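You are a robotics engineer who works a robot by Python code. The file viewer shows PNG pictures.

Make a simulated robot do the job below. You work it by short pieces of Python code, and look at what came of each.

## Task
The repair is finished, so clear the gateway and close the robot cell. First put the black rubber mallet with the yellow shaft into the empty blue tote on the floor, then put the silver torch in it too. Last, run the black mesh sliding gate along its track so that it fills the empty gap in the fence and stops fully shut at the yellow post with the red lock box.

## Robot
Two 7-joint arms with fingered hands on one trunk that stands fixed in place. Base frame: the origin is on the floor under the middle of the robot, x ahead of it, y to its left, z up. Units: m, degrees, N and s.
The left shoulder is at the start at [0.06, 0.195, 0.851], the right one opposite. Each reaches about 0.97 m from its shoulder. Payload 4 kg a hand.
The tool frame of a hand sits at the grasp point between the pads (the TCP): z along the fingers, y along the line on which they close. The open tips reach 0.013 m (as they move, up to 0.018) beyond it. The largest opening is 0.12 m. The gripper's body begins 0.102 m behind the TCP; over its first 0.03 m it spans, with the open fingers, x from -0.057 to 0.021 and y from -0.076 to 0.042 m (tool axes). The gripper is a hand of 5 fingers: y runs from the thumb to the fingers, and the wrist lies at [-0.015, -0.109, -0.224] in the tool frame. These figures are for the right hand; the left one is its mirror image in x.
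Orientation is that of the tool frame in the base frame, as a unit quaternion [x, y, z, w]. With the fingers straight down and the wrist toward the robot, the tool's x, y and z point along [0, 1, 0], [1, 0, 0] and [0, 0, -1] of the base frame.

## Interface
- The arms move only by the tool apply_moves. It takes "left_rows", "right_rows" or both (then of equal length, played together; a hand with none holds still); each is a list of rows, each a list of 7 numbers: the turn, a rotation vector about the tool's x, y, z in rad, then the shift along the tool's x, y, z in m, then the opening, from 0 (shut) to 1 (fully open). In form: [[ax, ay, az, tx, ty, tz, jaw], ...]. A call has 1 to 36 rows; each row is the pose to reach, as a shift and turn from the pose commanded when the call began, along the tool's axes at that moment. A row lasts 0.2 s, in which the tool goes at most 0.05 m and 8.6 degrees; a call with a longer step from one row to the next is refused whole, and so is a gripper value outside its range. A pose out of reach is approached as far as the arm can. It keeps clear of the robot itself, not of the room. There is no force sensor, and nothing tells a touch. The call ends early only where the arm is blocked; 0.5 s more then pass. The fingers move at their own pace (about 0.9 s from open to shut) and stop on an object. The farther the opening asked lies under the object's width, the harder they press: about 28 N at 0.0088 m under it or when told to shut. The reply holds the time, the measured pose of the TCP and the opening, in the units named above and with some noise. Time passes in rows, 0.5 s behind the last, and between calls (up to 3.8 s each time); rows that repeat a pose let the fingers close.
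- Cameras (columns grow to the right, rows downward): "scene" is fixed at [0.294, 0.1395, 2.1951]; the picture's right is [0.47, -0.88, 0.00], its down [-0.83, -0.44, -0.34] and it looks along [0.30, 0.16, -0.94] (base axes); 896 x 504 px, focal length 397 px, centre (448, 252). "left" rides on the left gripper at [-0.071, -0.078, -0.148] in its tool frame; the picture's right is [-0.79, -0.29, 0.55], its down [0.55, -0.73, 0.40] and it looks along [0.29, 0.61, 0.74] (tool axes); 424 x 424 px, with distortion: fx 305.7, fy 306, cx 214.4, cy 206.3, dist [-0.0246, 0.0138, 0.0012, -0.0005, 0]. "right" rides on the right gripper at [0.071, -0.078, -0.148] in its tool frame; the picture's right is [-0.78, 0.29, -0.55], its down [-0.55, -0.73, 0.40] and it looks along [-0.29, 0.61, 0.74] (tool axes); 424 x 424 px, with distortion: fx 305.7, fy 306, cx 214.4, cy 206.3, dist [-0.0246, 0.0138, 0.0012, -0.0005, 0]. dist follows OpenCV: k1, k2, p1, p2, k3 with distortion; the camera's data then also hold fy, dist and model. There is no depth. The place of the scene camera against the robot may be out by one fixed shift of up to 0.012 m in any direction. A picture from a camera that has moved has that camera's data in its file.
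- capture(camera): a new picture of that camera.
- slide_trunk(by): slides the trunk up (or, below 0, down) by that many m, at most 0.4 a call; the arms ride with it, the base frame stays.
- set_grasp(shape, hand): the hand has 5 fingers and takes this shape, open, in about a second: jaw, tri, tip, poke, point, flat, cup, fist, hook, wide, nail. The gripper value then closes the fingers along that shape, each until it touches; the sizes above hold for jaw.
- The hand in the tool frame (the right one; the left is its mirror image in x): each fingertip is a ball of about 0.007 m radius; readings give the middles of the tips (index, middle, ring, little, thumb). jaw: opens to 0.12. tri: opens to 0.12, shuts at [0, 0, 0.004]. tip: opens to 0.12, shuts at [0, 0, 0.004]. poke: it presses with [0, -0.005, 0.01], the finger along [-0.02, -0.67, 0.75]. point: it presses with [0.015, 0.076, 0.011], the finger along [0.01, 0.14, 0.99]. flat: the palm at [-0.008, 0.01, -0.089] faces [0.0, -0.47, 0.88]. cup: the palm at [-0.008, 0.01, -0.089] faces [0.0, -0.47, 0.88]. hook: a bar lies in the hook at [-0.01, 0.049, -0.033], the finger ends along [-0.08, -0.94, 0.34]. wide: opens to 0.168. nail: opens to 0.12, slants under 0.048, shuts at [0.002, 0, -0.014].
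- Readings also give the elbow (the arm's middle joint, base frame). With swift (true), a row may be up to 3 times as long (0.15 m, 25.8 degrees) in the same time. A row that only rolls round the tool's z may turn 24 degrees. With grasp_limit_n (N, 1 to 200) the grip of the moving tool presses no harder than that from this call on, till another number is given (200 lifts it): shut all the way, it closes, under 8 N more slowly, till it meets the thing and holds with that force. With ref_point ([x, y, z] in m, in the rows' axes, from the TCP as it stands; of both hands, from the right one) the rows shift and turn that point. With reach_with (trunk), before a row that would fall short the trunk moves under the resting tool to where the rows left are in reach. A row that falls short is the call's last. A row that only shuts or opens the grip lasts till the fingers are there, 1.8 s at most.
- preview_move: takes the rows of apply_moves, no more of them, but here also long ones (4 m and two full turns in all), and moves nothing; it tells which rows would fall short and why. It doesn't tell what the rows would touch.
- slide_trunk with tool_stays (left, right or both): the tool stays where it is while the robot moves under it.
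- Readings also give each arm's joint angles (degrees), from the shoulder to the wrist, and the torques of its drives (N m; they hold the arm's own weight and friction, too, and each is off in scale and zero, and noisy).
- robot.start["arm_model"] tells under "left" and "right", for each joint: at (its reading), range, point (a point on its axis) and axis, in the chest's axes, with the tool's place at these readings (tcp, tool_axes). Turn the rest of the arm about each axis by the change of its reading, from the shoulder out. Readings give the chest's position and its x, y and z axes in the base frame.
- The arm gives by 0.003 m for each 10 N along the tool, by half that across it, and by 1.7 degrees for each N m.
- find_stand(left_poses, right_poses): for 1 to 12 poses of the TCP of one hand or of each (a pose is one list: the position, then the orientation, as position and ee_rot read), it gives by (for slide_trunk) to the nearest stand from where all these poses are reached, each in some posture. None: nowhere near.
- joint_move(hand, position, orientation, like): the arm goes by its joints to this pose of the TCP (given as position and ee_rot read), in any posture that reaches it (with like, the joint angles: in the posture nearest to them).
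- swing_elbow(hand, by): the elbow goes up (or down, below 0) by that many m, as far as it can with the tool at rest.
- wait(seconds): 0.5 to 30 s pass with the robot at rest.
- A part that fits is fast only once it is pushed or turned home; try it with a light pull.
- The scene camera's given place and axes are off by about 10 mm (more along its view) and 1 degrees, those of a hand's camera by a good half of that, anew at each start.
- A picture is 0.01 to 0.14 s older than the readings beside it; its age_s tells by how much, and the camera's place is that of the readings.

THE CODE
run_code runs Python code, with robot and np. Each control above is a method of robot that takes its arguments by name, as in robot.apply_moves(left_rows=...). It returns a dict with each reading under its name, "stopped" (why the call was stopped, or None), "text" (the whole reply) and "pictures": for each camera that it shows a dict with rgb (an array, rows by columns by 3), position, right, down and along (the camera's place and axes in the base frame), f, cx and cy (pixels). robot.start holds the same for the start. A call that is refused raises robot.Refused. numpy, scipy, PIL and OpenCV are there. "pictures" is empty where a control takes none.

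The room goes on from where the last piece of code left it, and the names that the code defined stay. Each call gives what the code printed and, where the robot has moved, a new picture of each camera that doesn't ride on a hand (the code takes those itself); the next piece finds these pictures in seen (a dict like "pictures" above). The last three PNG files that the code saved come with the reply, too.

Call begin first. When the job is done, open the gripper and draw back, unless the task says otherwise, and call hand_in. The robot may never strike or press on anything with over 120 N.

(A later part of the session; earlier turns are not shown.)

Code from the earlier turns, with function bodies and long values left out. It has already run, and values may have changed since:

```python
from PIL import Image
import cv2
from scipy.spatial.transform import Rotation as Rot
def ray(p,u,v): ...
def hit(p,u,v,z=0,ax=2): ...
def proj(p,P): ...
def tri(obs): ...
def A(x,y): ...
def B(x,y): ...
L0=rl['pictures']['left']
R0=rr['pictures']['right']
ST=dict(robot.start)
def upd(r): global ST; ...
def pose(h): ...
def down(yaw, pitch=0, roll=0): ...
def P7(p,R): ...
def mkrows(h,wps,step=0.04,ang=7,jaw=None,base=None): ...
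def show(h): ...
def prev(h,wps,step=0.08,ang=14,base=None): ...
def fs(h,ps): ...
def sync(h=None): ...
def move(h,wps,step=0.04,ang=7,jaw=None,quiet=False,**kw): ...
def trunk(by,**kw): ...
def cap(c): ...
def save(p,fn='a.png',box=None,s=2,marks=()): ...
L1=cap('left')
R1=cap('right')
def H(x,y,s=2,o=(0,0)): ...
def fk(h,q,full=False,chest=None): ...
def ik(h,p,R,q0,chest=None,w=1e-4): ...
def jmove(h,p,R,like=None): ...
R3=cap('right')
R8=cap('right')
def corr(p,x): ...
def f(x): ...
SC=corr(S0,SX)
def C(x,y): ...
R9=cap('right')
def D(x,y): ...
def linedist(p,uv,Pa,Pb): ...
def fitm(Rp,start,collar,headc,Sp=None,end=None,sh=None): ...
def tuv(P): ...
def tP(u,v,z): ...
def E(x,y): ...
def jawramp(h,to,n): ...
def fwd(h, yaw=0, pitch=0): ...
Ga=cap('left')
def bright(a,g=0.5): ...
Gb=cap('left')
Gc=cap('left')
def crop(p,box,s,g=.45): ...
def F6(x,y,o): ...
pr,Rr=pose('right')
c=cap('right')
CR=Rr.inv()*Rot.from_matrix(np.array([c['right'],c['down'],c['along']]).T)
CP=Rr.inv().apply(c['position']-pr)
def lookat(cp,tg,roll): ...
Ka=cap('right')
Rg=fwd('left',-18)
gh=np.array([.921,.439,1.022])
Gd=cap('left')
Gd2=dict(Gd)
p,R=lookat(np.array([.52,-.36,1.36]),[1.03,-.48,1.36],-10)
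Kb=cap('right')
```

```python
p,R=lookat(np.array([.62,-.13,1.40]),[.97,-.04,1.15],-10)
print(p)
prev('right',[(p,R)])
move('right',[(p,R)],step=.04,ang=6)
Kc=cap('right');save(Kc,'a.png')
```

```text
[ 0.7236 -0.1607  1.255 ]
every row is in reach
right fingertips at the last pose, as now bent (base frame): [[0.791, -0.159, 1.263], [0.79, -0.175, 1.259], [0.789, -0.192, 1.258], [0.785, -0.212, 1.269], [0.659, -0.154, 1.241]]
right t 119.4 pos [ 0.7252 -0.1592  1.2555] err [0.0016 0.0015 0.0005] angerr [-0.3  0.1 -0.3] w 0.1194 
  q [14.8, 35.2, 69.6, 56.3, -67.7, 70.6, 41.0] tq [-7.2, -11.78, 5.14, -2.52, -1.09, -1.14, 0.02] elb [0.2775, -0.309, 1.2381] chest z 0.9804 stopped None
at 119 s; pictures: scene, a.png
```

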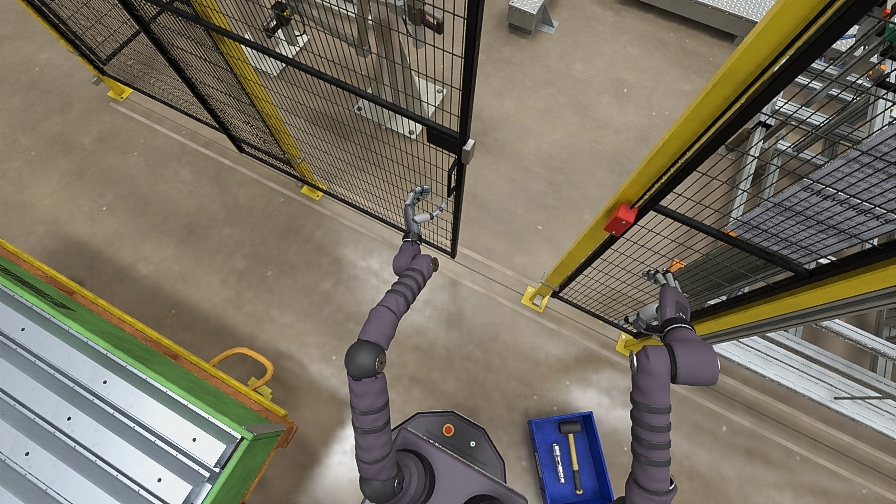

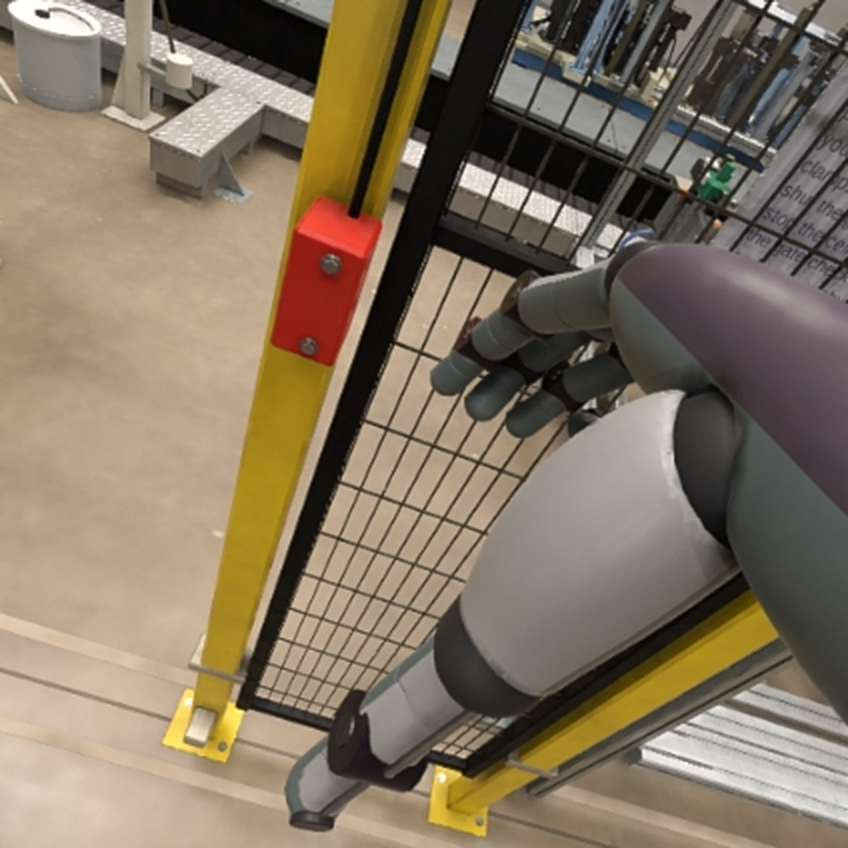

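```python
print('box top front +y',tri([(Ka,*H(316,191)),(Kc,*H(295,230))]))
print('box bot front +y',tri([(Ka,*H(289,322)),(Kc,*H(272,343))]))
print('box top front -y',tri([(Ka,*H(368,213)),(Kc,*H(363,257))]))
print('box top back -y',tri([(Ka,*H(406,209)),(Kc,*H(381,220))]))
print('screw',tri([(Ka,*H(340,224)),(Kc,*H(330,264))]))
print('stop block',tri([(R3,*H(678,90)),(R8,*H(1539-848,88)),(Kc,*H(185,732)),(R0,*H(923-848,455))]))
move('left',[(gh,Rg)],step=.012)
Gd=cap('left')
move('left',[(gh,Rg)],jaw=0.0,grasp_limit_n=25)
print(ST['left_fingertips'])
Ge=cap('left')
Image.fromarray(bright(np.hstack([Gd['rgb'],Ge['rgb']]))).resize((1696,848),Image.LANCZOS).save('a.png')
```

```text
box top front +y (array([ 0.9473, -0.0573,  1.2078]), [array([-0.7,  0.4]), array([ 0.7, -0.5])])
box bot front +y (array([ 0.9506, -0.0565,  1.1141]), [array([ 0.2, -0.1]), array([-0.2,  0.1])])
box top front -y (array([ 0.9459, -0.0998,  1.2082]), [array([-0.4,  0.2]), array([ 0.4, -0.3])])
box top back -y (array([ 0.9946, -0.0999,  1.2102]), [array([-0.7,  0.4]), array([ 0.7, -0.5])])
screw (array([ 0.9459, -0.082 ,  1.195 ]), [array([-0.3,  0.1]), array([ 0.2, -0.2])])
stop block (array([ 0.9803, -0.039 ,  0.1467]), [array([0.2, 3.4]), array([1.5, 1.1]), array([-1.2,  0.5]), array([ 0.5, -1.8])])
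left t 121.0 pos [0.9206 0.437  1.022 ] err [-0.0004 -0.002   0.    ] angerr [-0.  -0.2 -0.4] w 0.06 
  q [13.1, 50.1, 3.5, 59.2, 14.0, -26.9, 55.0] tq [-6.76, -32.94, 3.25, -7.41, -1.3, -1.6, -0.18] elb [0.3465, 0.3232, 1.1453] chest z 0.9805 stopped None
left t 124.0 pos [0.9219 0.4342 1.0219] err [ 0.0009 -0.0048 -0.0001] angerr [ 0.4 -0.2 -0.3] w 0.0071 
  q [12.9, 50.3, 3.3, 58.9, 14.0, -26.8, 54.7] tq [-5.32, -32.36, 3.12, -7.34, -0.97, -1.39, 0.16] elb [0.3482, 0.3225, 1.1414] chest z 0.9805 stopped None
[[-0.0056, 0.0111, 0.0042], [0.0103, 0.0112, 0.0042], [0.0273, 0.0152, 0.0006], [0.0434, 0.0122, -0.0157], [-0.0002, -0.0062, 0.0032]]
at 124 s; pictures: scene, a.png
```

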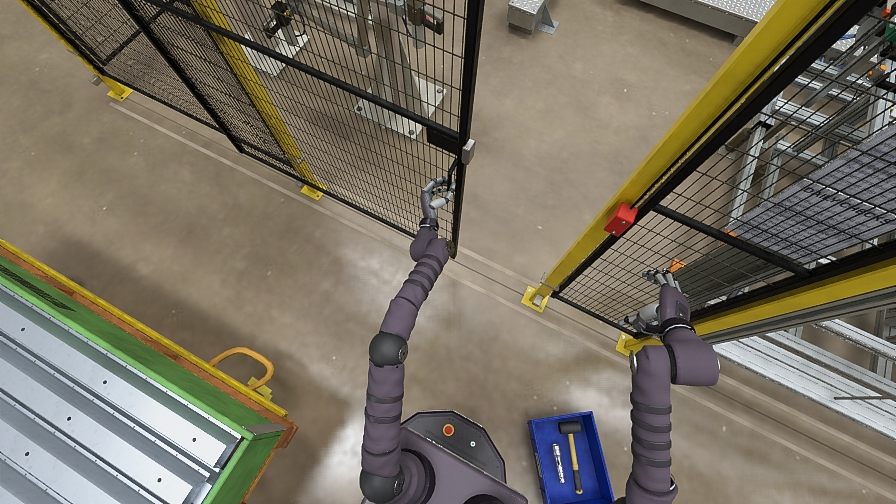

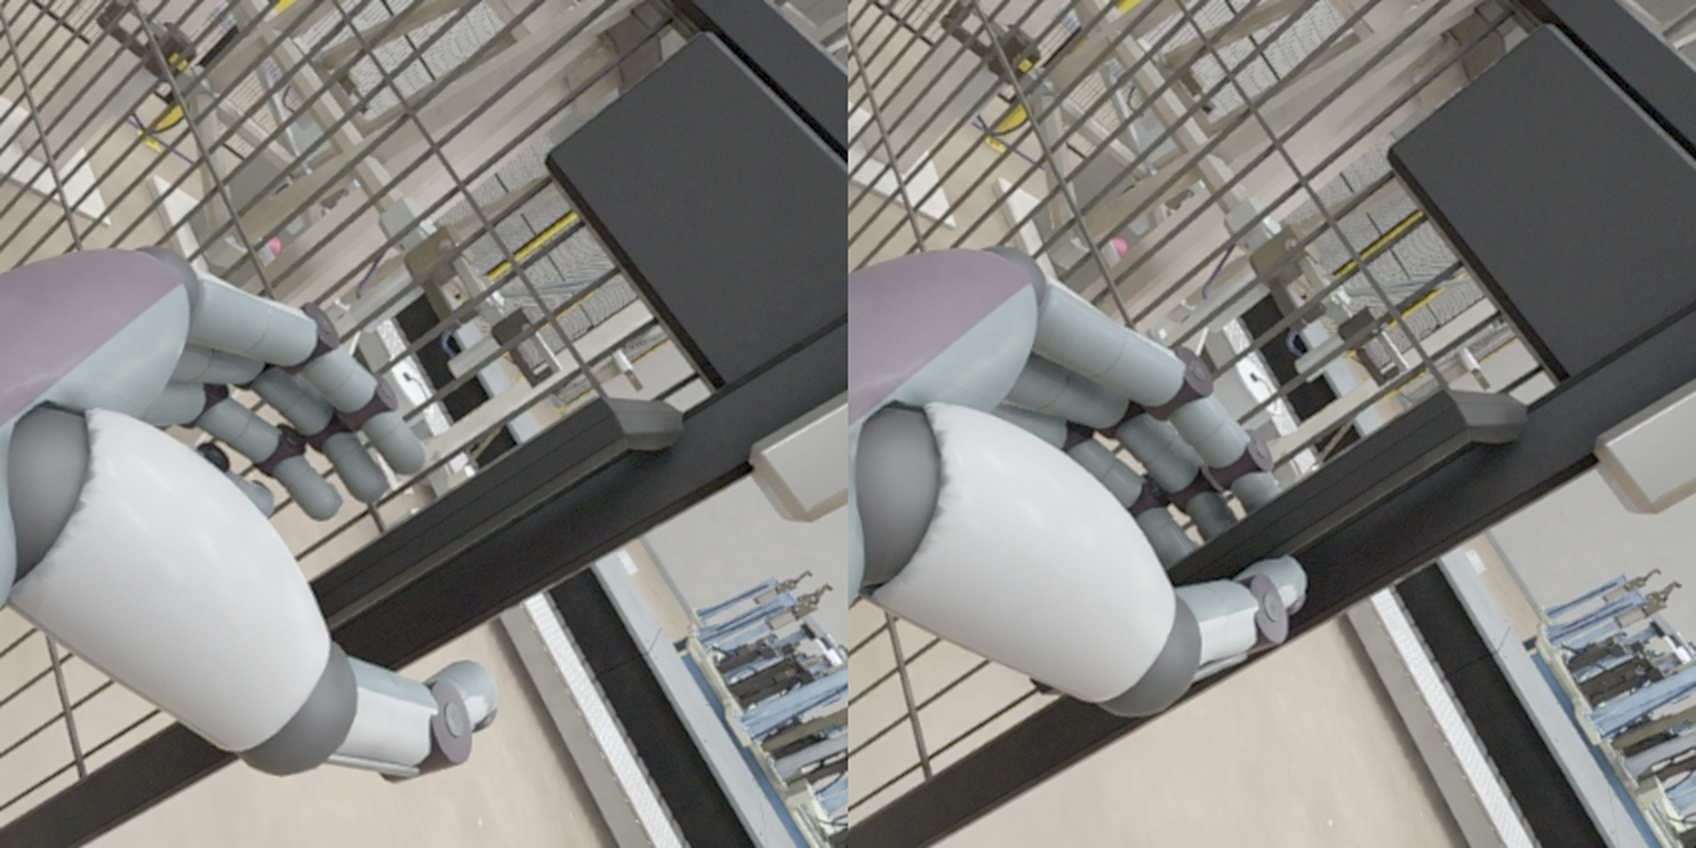

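```python
move('left',[(gh+[0,-.004,0],Rg),(gh+[0,-.04,0],Rg)],step=.005)
print(ST['left_fingertips'])
Gf=cap('left')
Image.fromarray(bright(np.hstack([Ge['rgb'],Gf['rgb']]))).resize((1696,848),Image.LANCZOS).save('a.png')
```

```text
left t 126.3 pos [0.9228 0.4051 1.0224] err [0.0018 0.0061 0.0004] angerr [ 1.  -0.1 -0.1] w 0.004 
  q [9.7, 49.5, 2.1, 61.3, 18.7, -29.4, 50.9] tq [-11.55, -30.68, 10.16, -4.57, -1.5, 0.23, 0.39] elb [0.3507, 0.3056, 1.1538] chest z 0.9795 stopped None
[[-0.0057, 0.0124, 0.0051], [0.0106, 0.0111, 0.0052], [0.027, 0.0164, 0.0019], [0.0428, 0.0157, -0.0149], [-0.0017, -0.0011, 0.0019]]
at 126 s; pictures: scene, a.png
```

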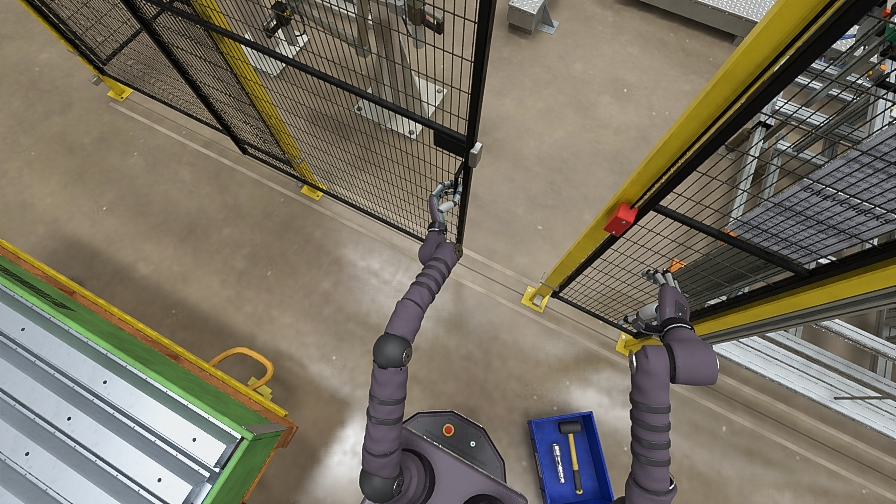

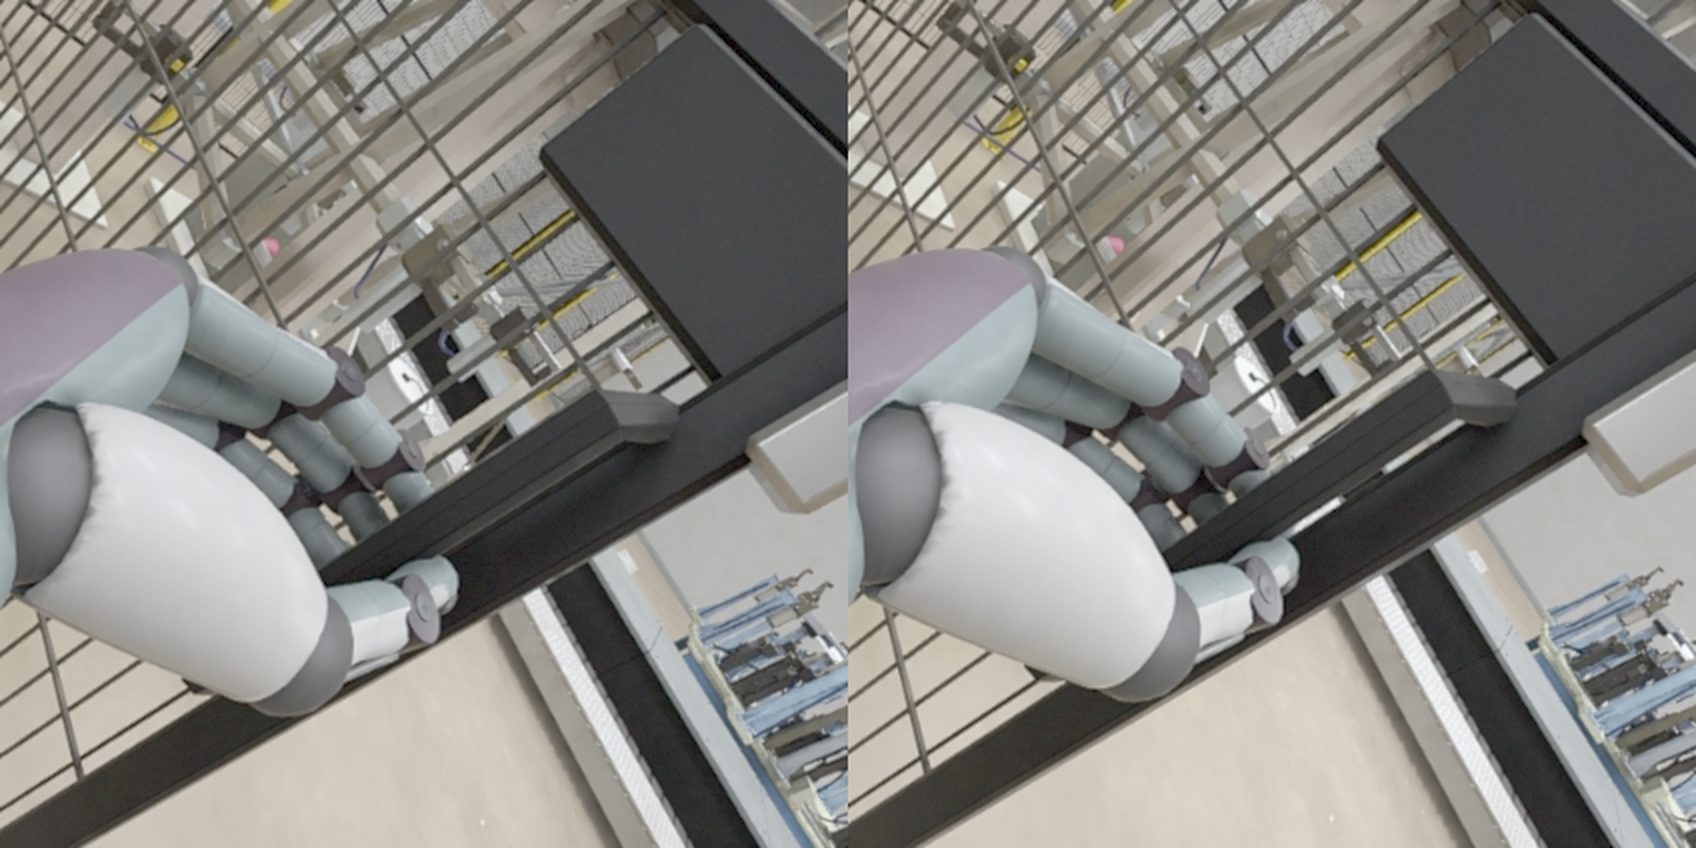

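```python
def gy(y): return np.array([gh[0],y,gh[2]])
ok=move('left',[(gy(.385),Rg)],step=.005,quiet=True) 
ok=ok and move('left',[(gy(.22),Rg)],step=.008)
print(ST['left_fingertips'])
Gf=cap('left')
if ok and abs(ST['left_position'][1]-.22)<.015:
    ok=move('left',[(gy(.05),Rg),(gy(.03),Rg)],step=.007)
    print(ST['left_fingertips'])
Gg=cap('left');Kd=cap('right')
Image.fromarray(bright(np.hstack([Gf['rgb'],Gg['rgb']]))).resize((1696,848),Image.LANCZOS).save('a.png')
save(Kd,'b.png')
```

```text
left t 132.2 pos [0.9244 0.2252 1.0223] err [0.0034 0.0052 0.0003] angerr [ 0.5 -0.2 -0.4] w 0.0023 
  q [-5.4, 51.3, 1.2, 66.3, 36.5, -41.6, 37.6] tq [-12.48, -30.0, 10.67, -5.0, -1.6, -0.01, 0.18] elb [0.3558, 0.2351, 1.1694] chest z 0.9804 stopped None
[[-0.0059, 0.0137, 0.0052], [0.0108, 0.0102, 0.0054], [0.0277, 0.0181, 0.0015], [0.0412, 0.0239, -0.016], [-0.0008, 0.0052, 0.0001]]
left t 138.3 pos [0.9251 0.035  1.0229] err [0.0041 0.005  0.0009] angerr [ 0.4 -0.4 -0.4] w 0.0018 
  q [-17.7, 62.5, 6.4, 53.6, 49.8, -51.4, 21.8] tq [-14.73, -30.73, 10.82, -4.94, -1.48, 0.91, 0.14] elb [0.3708, 0.1422, 1.1403] chest z 0.9802 stopped None
[[-0.0059, 0.0137, 0.0052], [0.0108, 0.009, 0.0042], [0.0277, 0.0167, 0.0014], [0.0431, 0.026, -0.0155], [-0.001, 0.0059, -0.0008]]
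at 138 s; pictures: scene, a.png, b.png
```

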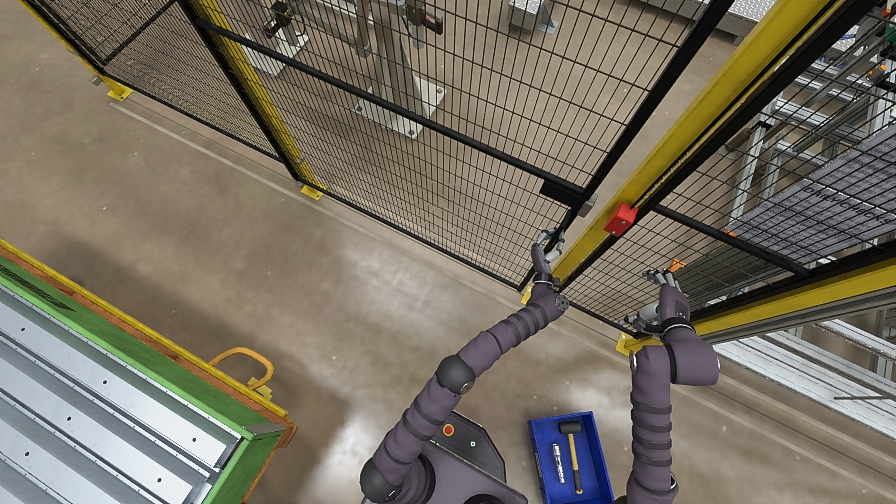

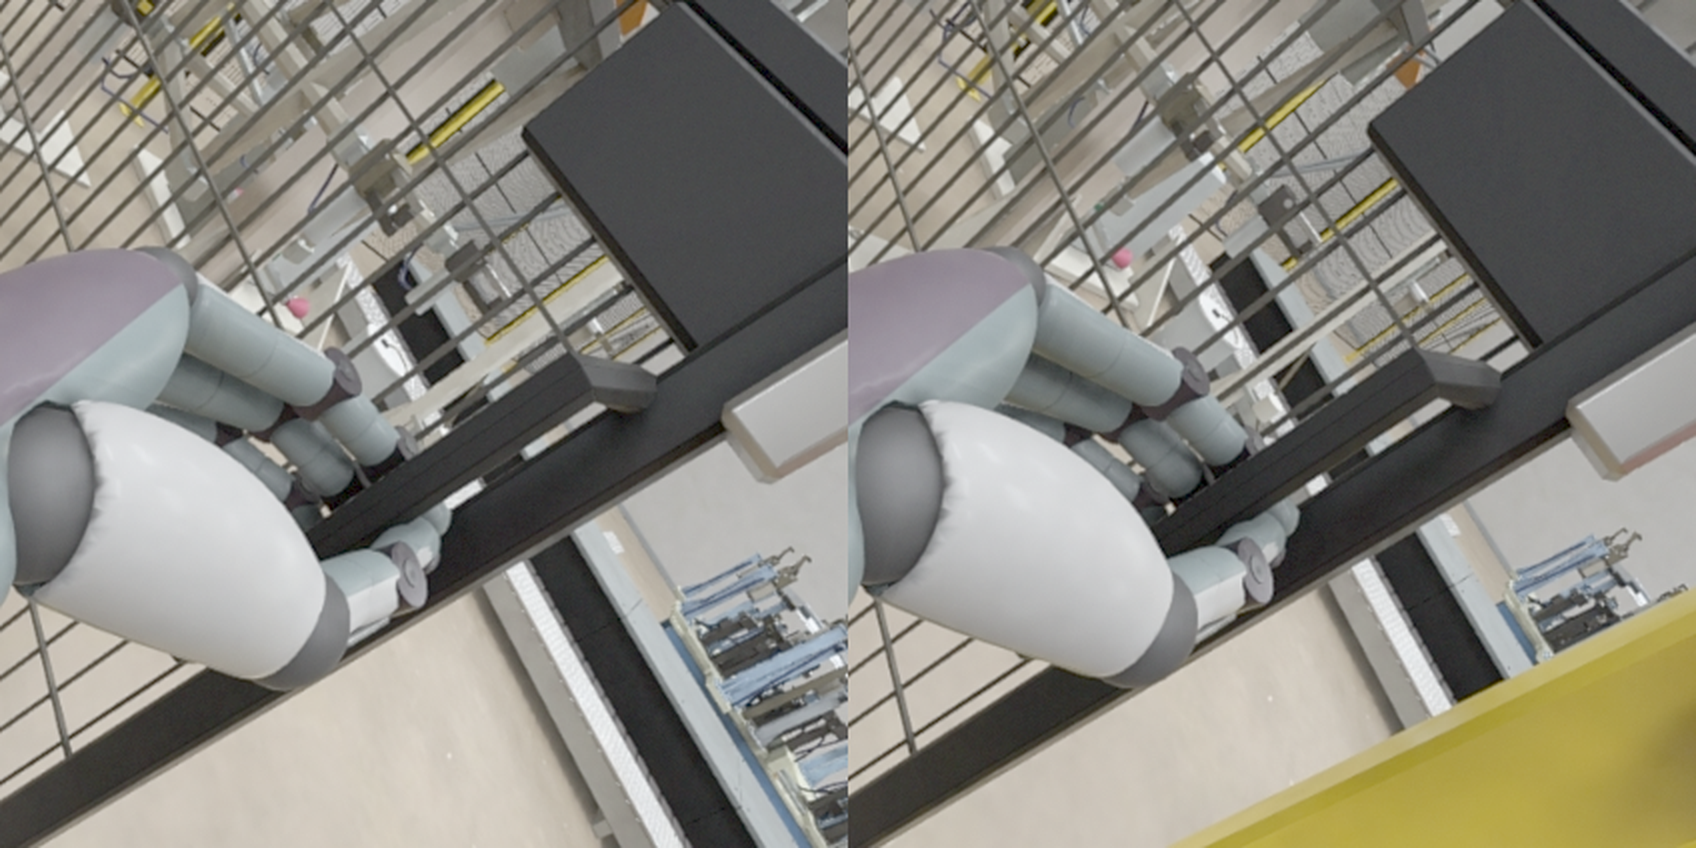

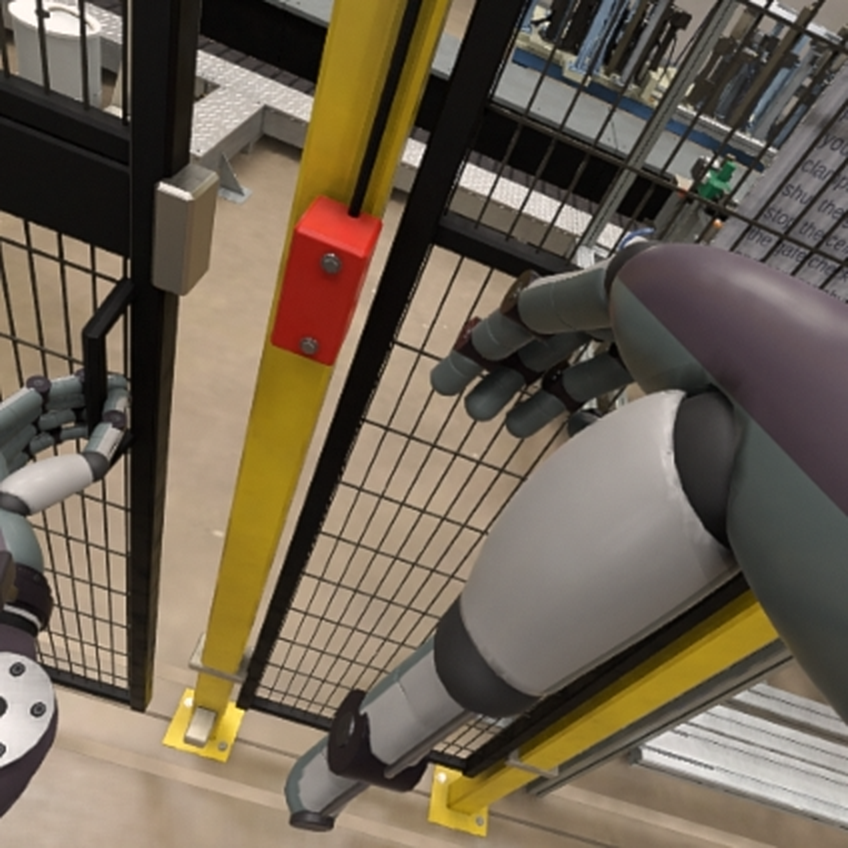

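```python
print('tongue face',hit(Kd,*H(188,202),.956,0),hit(Kd,*H(181,294),.956,0),'box',hit(Kd,*H(272,343),.9475,0))
def silver_x(K):
    return None
log=[]
for y in (0.0,-0.015):
    move('left',[(gy(y),Rg)],step=.004)
Ke=cap('right');save(Ke,'b.png',(60,70,220,230),6)
```

```text
tongue face [0.956  0.0116 1.1919] [0.956  0.0115 1.122 ] box [ 0.9475 -0.0574  1.1167]
left t 140.4 pos [0.925  0.0072 1.0225] err [0.004  0.0072 0.0005] angerr [ 0.4 -0.4 -0.4] w 0.0018 
  q [-19.4, 65.1, 7.5, 49.7, 51.3, -52.5, 19.1] tq [-15.33, -30.38, 10.83, -4.21, -1.3, 1.28, 0.1] elb [0.3741, 0.1258, 1.1271] chest z 0.9802 stopped None
left t 141.8 pos [ 0.9256 -0.0104  1.0235] err [0.0046 0.0046 0.0015] angerr [ 0.4 -0.4 -0.4] w 0.0017 
  q [-20.4, 66.9, 8.2, 47.0, 52.2, -52.9, 17.2] tq [-15.43, -31.01, 10.52, -4.95, -1.55, 1.42, 0.09] elb [0.3774, 0.1145, 1.1202] chest z 0.9802 stopped None
at 142 s; pictures: scene, b.png
```

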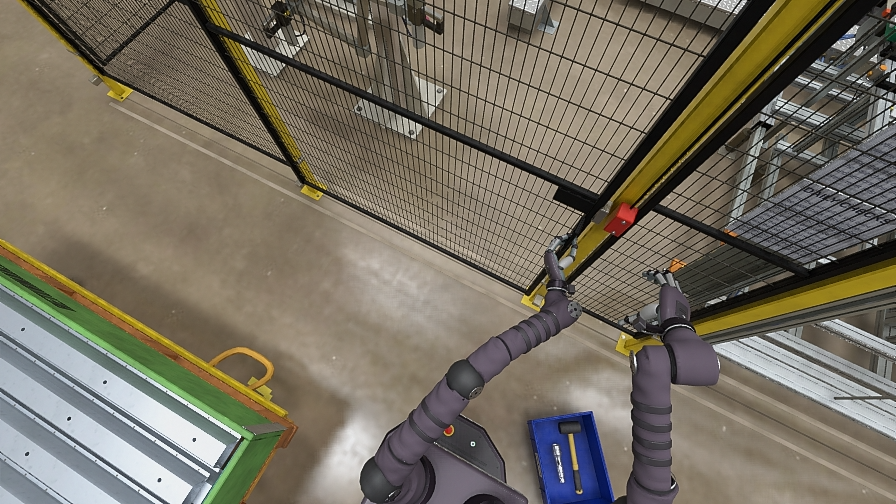

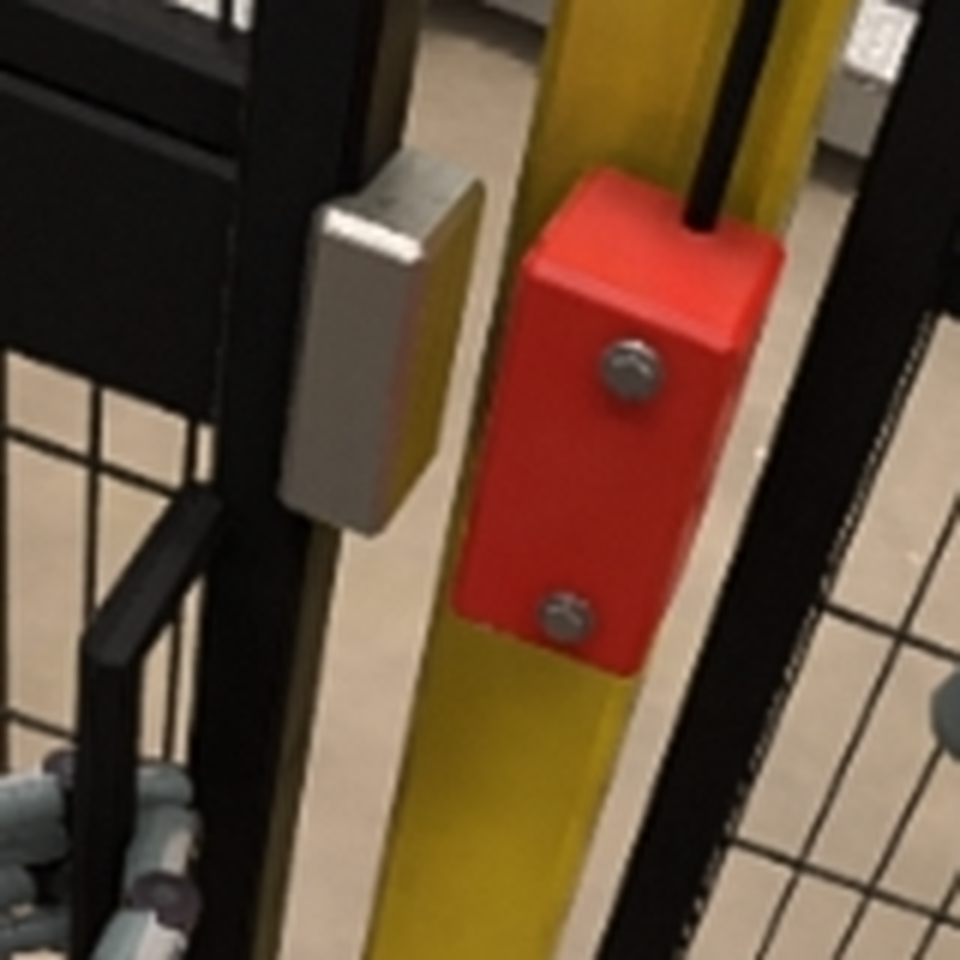

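```python
def Z(x,y): return H(x,y,6,(60,70))
print('tongue',hit(Ke,*Z(420,262),.956,0),'box',hit(Ke,*Z(522,265),.9475,0))
ims=[]
for y in (-.027,-.033,-.037,-.041,-.044):
    move('left',[(gy(y),Rg)],step=.002,quiet=True)
    print(y,ST['left_position'],ST['left_joint torques'],ST['left_fingertips'][0])
    K=cap('right');ims.append(crop(K,(90,80,200,200),4,.8))
    if ST['left_joint torques'][0]<-24: break
Image.fromarray(np.hstack(ims)).save('a.png')
```

```text
tongue [ 0.956  -0.0339  1.1941] box [ 0.9475 -0.056   1.2072]
-0.027 [0.9255, -0.021, 1.0229] [-16.09, -31.33, 11.01, -4.55, -1.39, 1.58, 0.09] [-0.0059, 0.0137, 0.0052]
-0.033 [0.9259, -0.0269, 1.0224] [-16.03, -30.37, 10.53, -4.93, -1.22, 1.57, 0.09] [-0.0059, 0.0137, 0.0052]
-0.037 [0.9254, -0.0287, 1.0222] [-18.38, -30.64, 12.25, -4.65, -1.47, 2.5, 0.07] [-0.0059, 0.0137, 0.0052]
-0.041 [0.9263, -0.03, 1.0225] [-19.33, -28.2, 13.16, -3.18, -1.3, 3.79, -0.03] [-0.0059, 0.0137, 0.0052]
-0.044 [0.9273, -0.0301, 1.0238] [-21.16, -28.42, 13.79, -2.86, -1.55, 4.67, -0.05] [-0.0054, 0.0149, 0.0061]
at 147 s; pictures: scene
```

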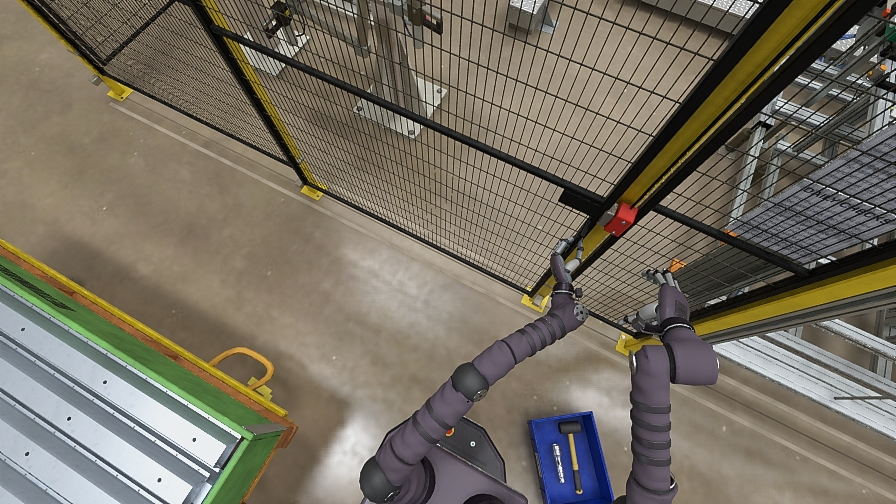

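```python
Image.fromarray(np.vstack([np.hstack(ims[:3]),np.hstack(ims[2:5])])).save('c.png')
Kf=cap('right');save(Kf,'b.png',(60,70,220,230),6)
save(Kf,'d.png',(40,290,160,400),8)
```

```text
at 147 s; pictures: c.png, b.png, d.png
```

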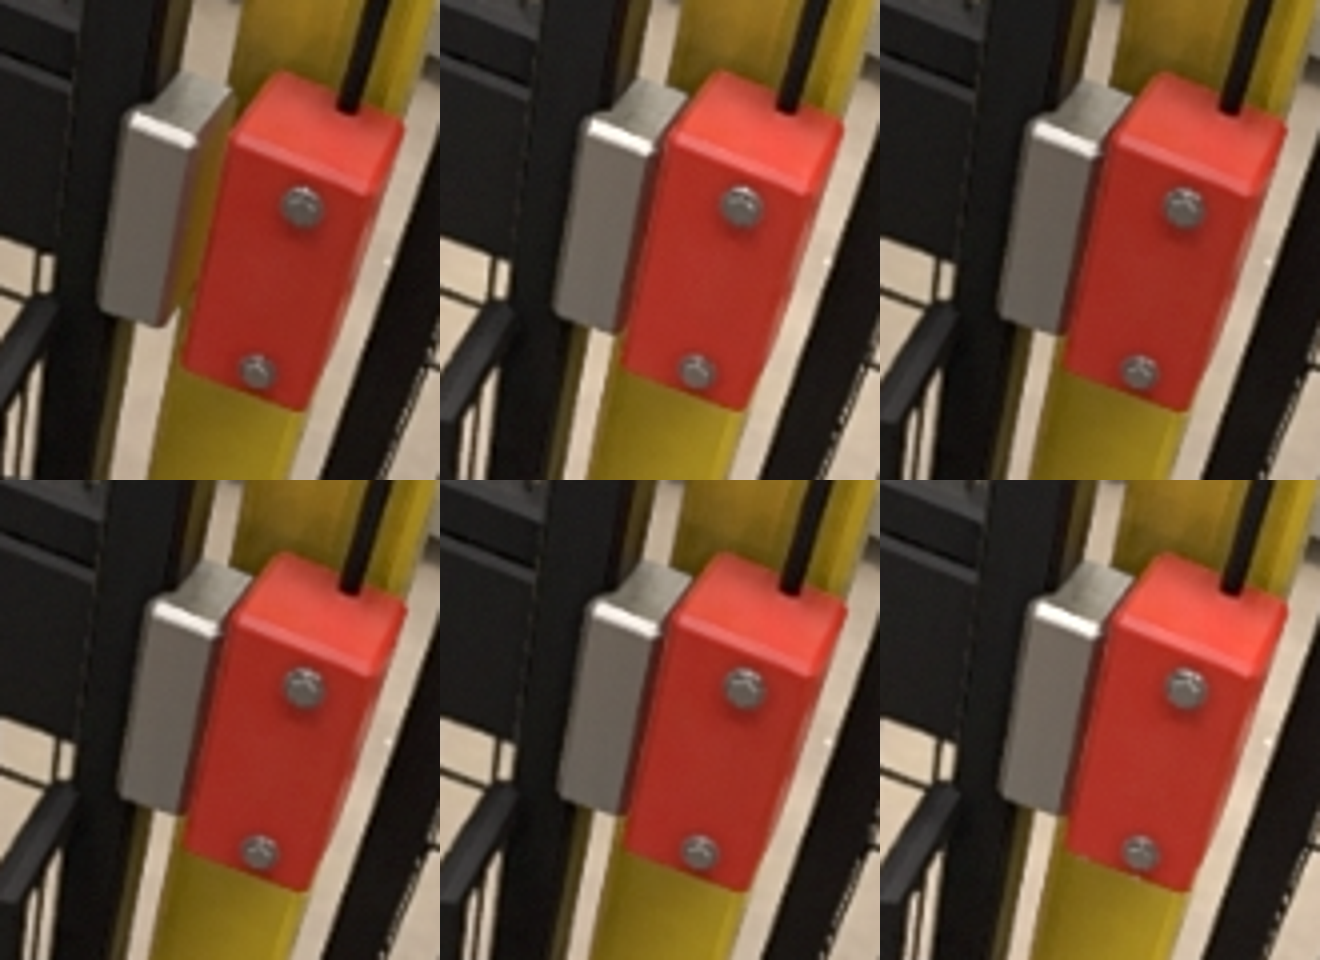

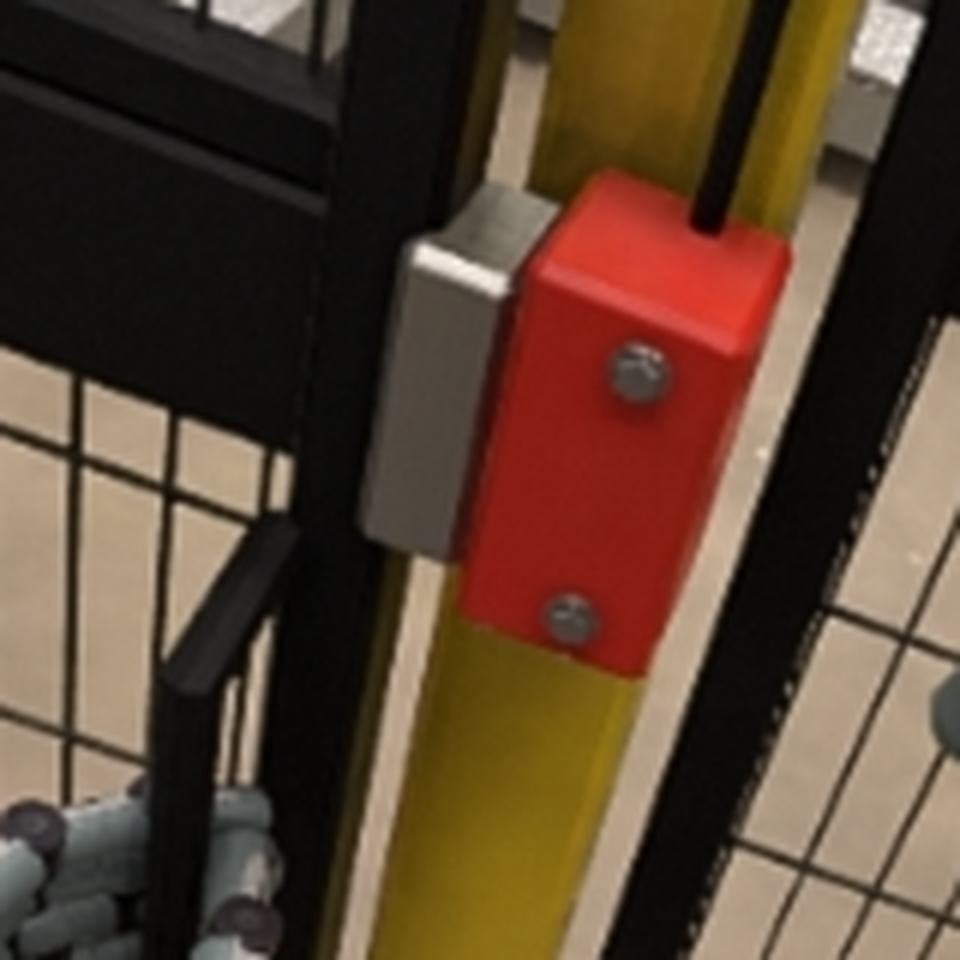

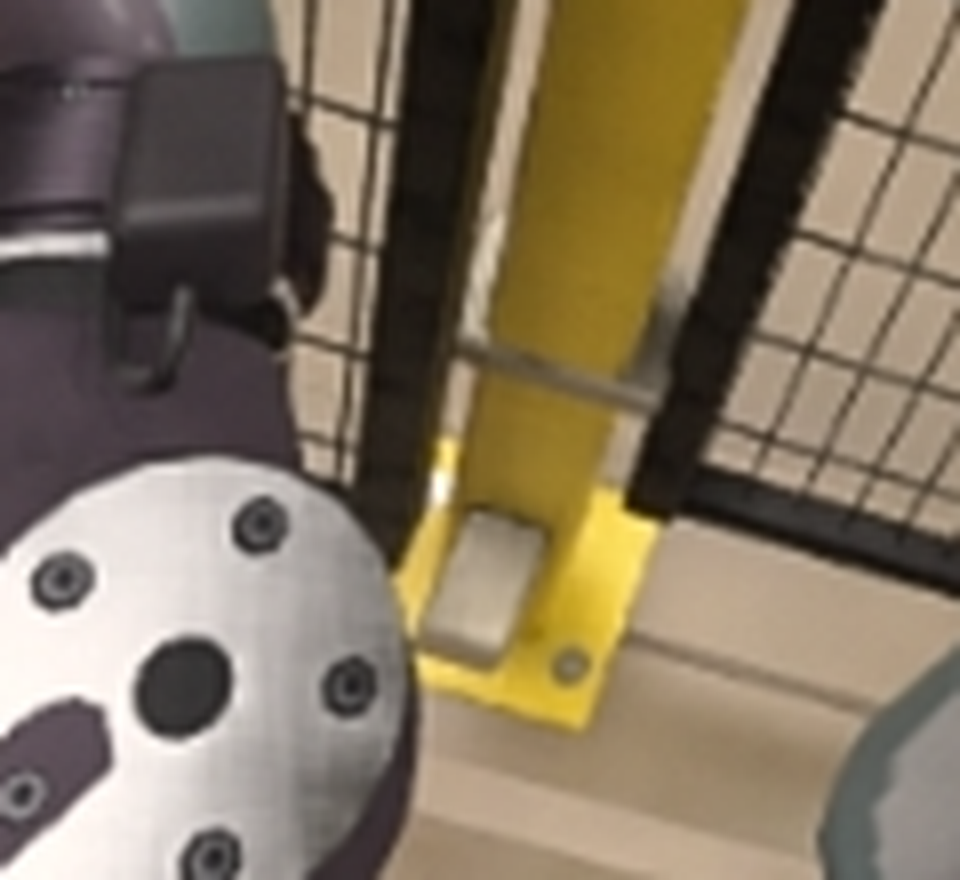

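```python
print('tongue',hit(Kf,*Z(510,293),.956,0),hit(Kf,*Z(447,560),.956,0),hit(Kf,*Z(560,207),.987,0),'box',hit(Kf,*Z(530,265),.9475,0),hit(Kf,*Z(462,612),.9475,0))
move('left',[(gy(-.049),Rg)],step=.002)
Kg=cap('right');save(Kg,'b.png',(60,70,220,230),6)
def shift(Ka_,Kb_,box):
    a=cv2.cvtColor(Ka_['rgb'],cv2.COLOR_RGB2GRAY).astype(np.float32)[box[1]:box[3],box[0]:box[2]];b=cv2.cvtColor(Kb_['rgb'],cv2.COLOR_RGB2GRAY).astype(np.float32)[box[1]:box[3],box[0]:box[2]]
    w=np.eye(2,3,dtype=np.float32);cc,w=cv2.findTransformECC(a,b,w,cv2.MOTION_TRANSLATION);return w[:,2],cc
GB=(60,125,120,170);BB=(150,95,195,185)
print('gate',shift(Kf,Kg,GB),'box',shift(Kf,Kg,BB))
```

```text
tongue [ 0.956  -0.0506  1.1964] [ 0.956  -0.0491  1.124 ] [ 0.987  -0.0504  1.2019] box [ 0.9475 -0.0552  1.2092] [ 0.9475 -0.0568  1.1181]
left t 148.2 pos [ 0.927  -0.0324  1.0231] err [0.006  0.0166 0.0011] angerr [ 0.4 -0.6  0.3] w 0.0014 
  q [-22.0, 70.2, 9.3, 41.8, 53.3, -54.0, 14.3] tq [-24.44, -26.84, 16.59, -2.1, -1.54, 5.75, -0.16] elb [0.3747, 0.0985, 1.1063] chest z 0.9799 stopped None
gate (array([0.4032, 0.1403], dtype=float32), 0.9985341396619148) box (array([0.3543, 0.2607], dtype=float32), 0.9882461871009521)
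at 148 s; pictures: scene, b.png
```

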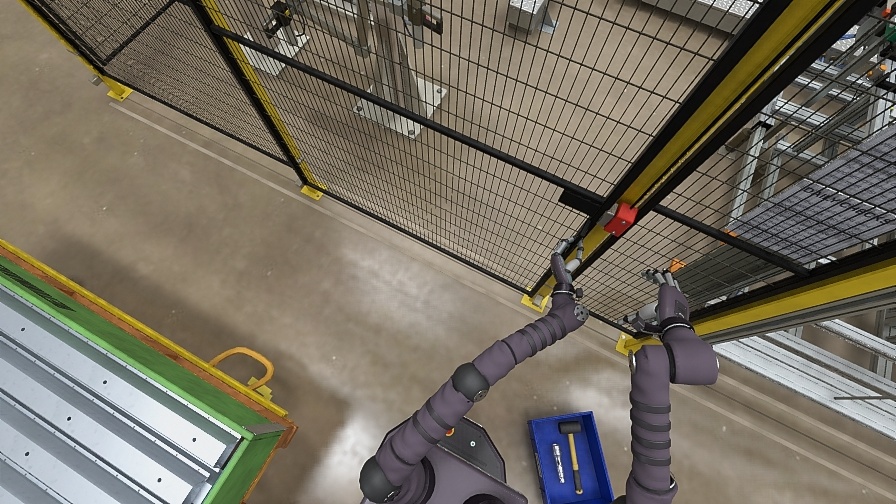

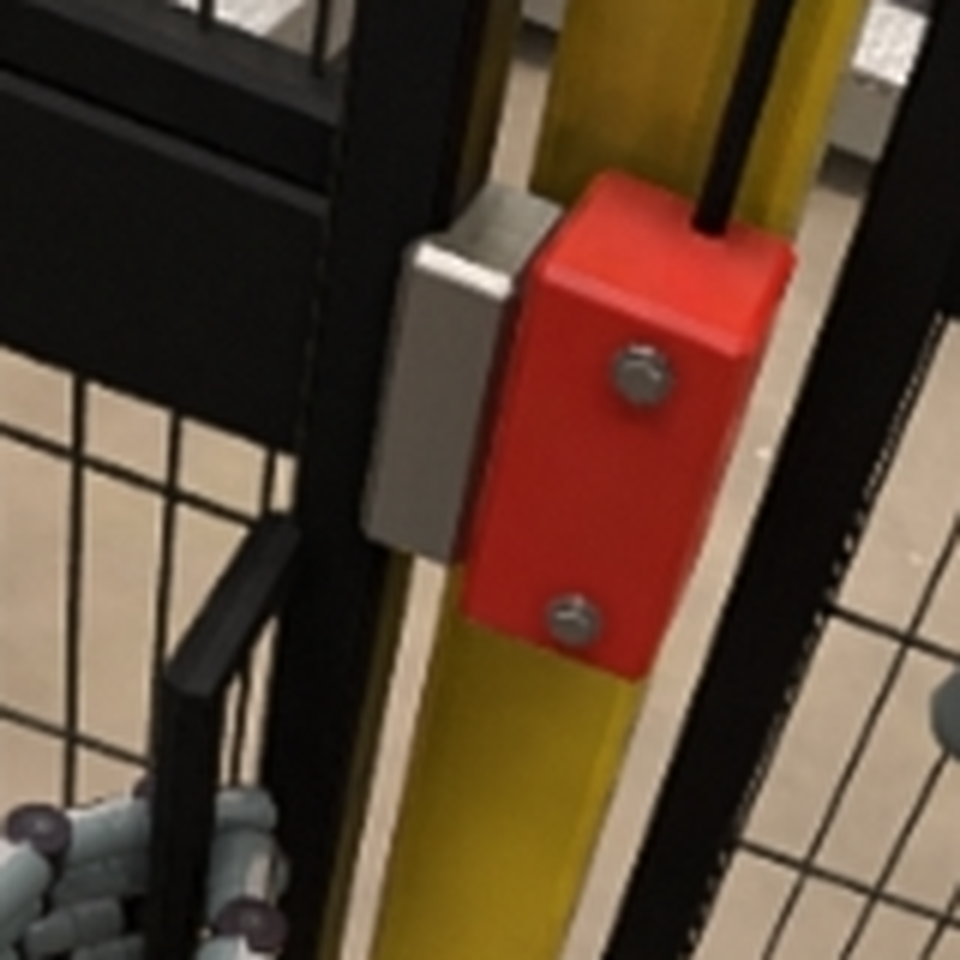

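```python
move('left',[(gy(-.036),Rg)],step=.003)
p,R=lookat(np.array([.72,-.053,1.40]),[.96,-.053,1.17],0)
print(p,R.apply([0,0,1]))
prev('right',[(p,R)])
move('right',[(p,R)],step=.02,ang=4)
Kh=cap('right');save(Kh,'a.png')
u,v=proj(Kh,[.96,-.053,1.16]).astype(int);save(Kh,'b.png',(u-70,v-70,u+70,v+70),7)
```

```text
left t 149.7 pos [ 0.9261 -0.031   1.0234] err [0.0051 0.005  0.0014] angerr [ 0.2 -0.5 -0.5] w 0.0013 
  q [-21.6, 69.2, 9.2, 43.5, 52.8, -53.3, 15.4] tq [-16.21, -29.98, 10.54, -4.65, -1.09, 1.45, -0.09] elb [0.3763, 0.1013, 1.1109] chest z 0.9805 stopped None
[ 0.7826 -0.0961  1.2359] [ 0.1497  0.338  -0.9292]
right hand would fall short: row 2 (row 2: the arm is stretched; short by 0.032 m and 9.0 degrees; the last pose is in reach with the trunk moved by 0.15 m; with reach_with the robot looks for a place from which the rows are in reach)
right fingertips at the last pose, as now bent (base frame): [[0.847, -0.118, 1.232], [0.84, -0.133, 1.226], [0.832, -0.148, 1.224], [0.823, -0.167, 1.234], [0.723, -0.066, 1.235]]
!! t: 151.2
left_position: [0.9262, -0.0308, 1.0235]
left_ee_rot: [0.115, 0.695, -0.112, 0.701]
left_grip_width: 0.0012
left_shape: jaw
left_fingertips: [[-0.006, 0.0149, 0.0063], [0.0113, 0.0084, 0.0045], [0.0277, 0.0167, 0.0014], [0.0431, 0.0293, -0.0154], [-0.0005, 0.0102, -0.0019]]
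left_joint angles: [-21.6, 69.2, 9.2, 43.5, 52.7, -53.3, 15.5]
left_joint torques: [-15.68, -30.33, 9.96, -4.6, -1.07, 1.16, -0.09]
left_elbow: [0.3763, 0.1013, 1.1109]
right_position: [0.7635, -0.1159, 1.2414]
right_ee_rot: [0.798, 0.574, 0.159, -0.085]
right_grip_width: 0.1194
right_shape: jaw
right_fingertips: [[0.0063, 0.0673, 0.0053], [-0.011, 0.0669, 0.0033], [-0.0267, 0.0674, 0.0], [-0.0431, 0.0673, -0.0163], [-0.0008, -0.0665, 0.0009]]
right_joint angles: [-11.3, 51.7, 69.3, 22.2, -90.0, 85.1, 45.0]
right_joint torques: [-7.35, -13.89, 2.32, 1.0, -0.85, -1.27, 0.01]
right_elbow: [0.3311, -0.1817, 1.209]
right hand out of reach, approached as far as the arm can: row 5 (row 5: the arm is stretched; short by 0.016 m and 4.0 degrees)
right joints allow a turn about the tool's z of: [0.0, -40.0]
trunk travel left (down, up): [-0.403, 0.187]
chest position: [0.0044, -0.0, 0.9809]
chest axes: [[1.0, 0.0001, -0.0048], [-0.0001, 1.0, -0.0004], [0.0048, 0.0004, 1.0]]
right t 151.2 pos [ 0.7635 -0.1159  1.2414] err [-0.0191 -0.0198  0.0055] angerr [-2.3 -2.8  6.9] w 0.1194 
  q [-11.3, 51.7, 69.3, 22.2, -90.0, 85.1, 45.0] tq [-7.35, -13.89, 2.32, 1.0, -0.85, -1.27, 0.01] elb [0.3311, -0.1817, 1.209] chest z 0.9809 stopped None
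at 151 s; pictures: scene, a.png, b.png
```

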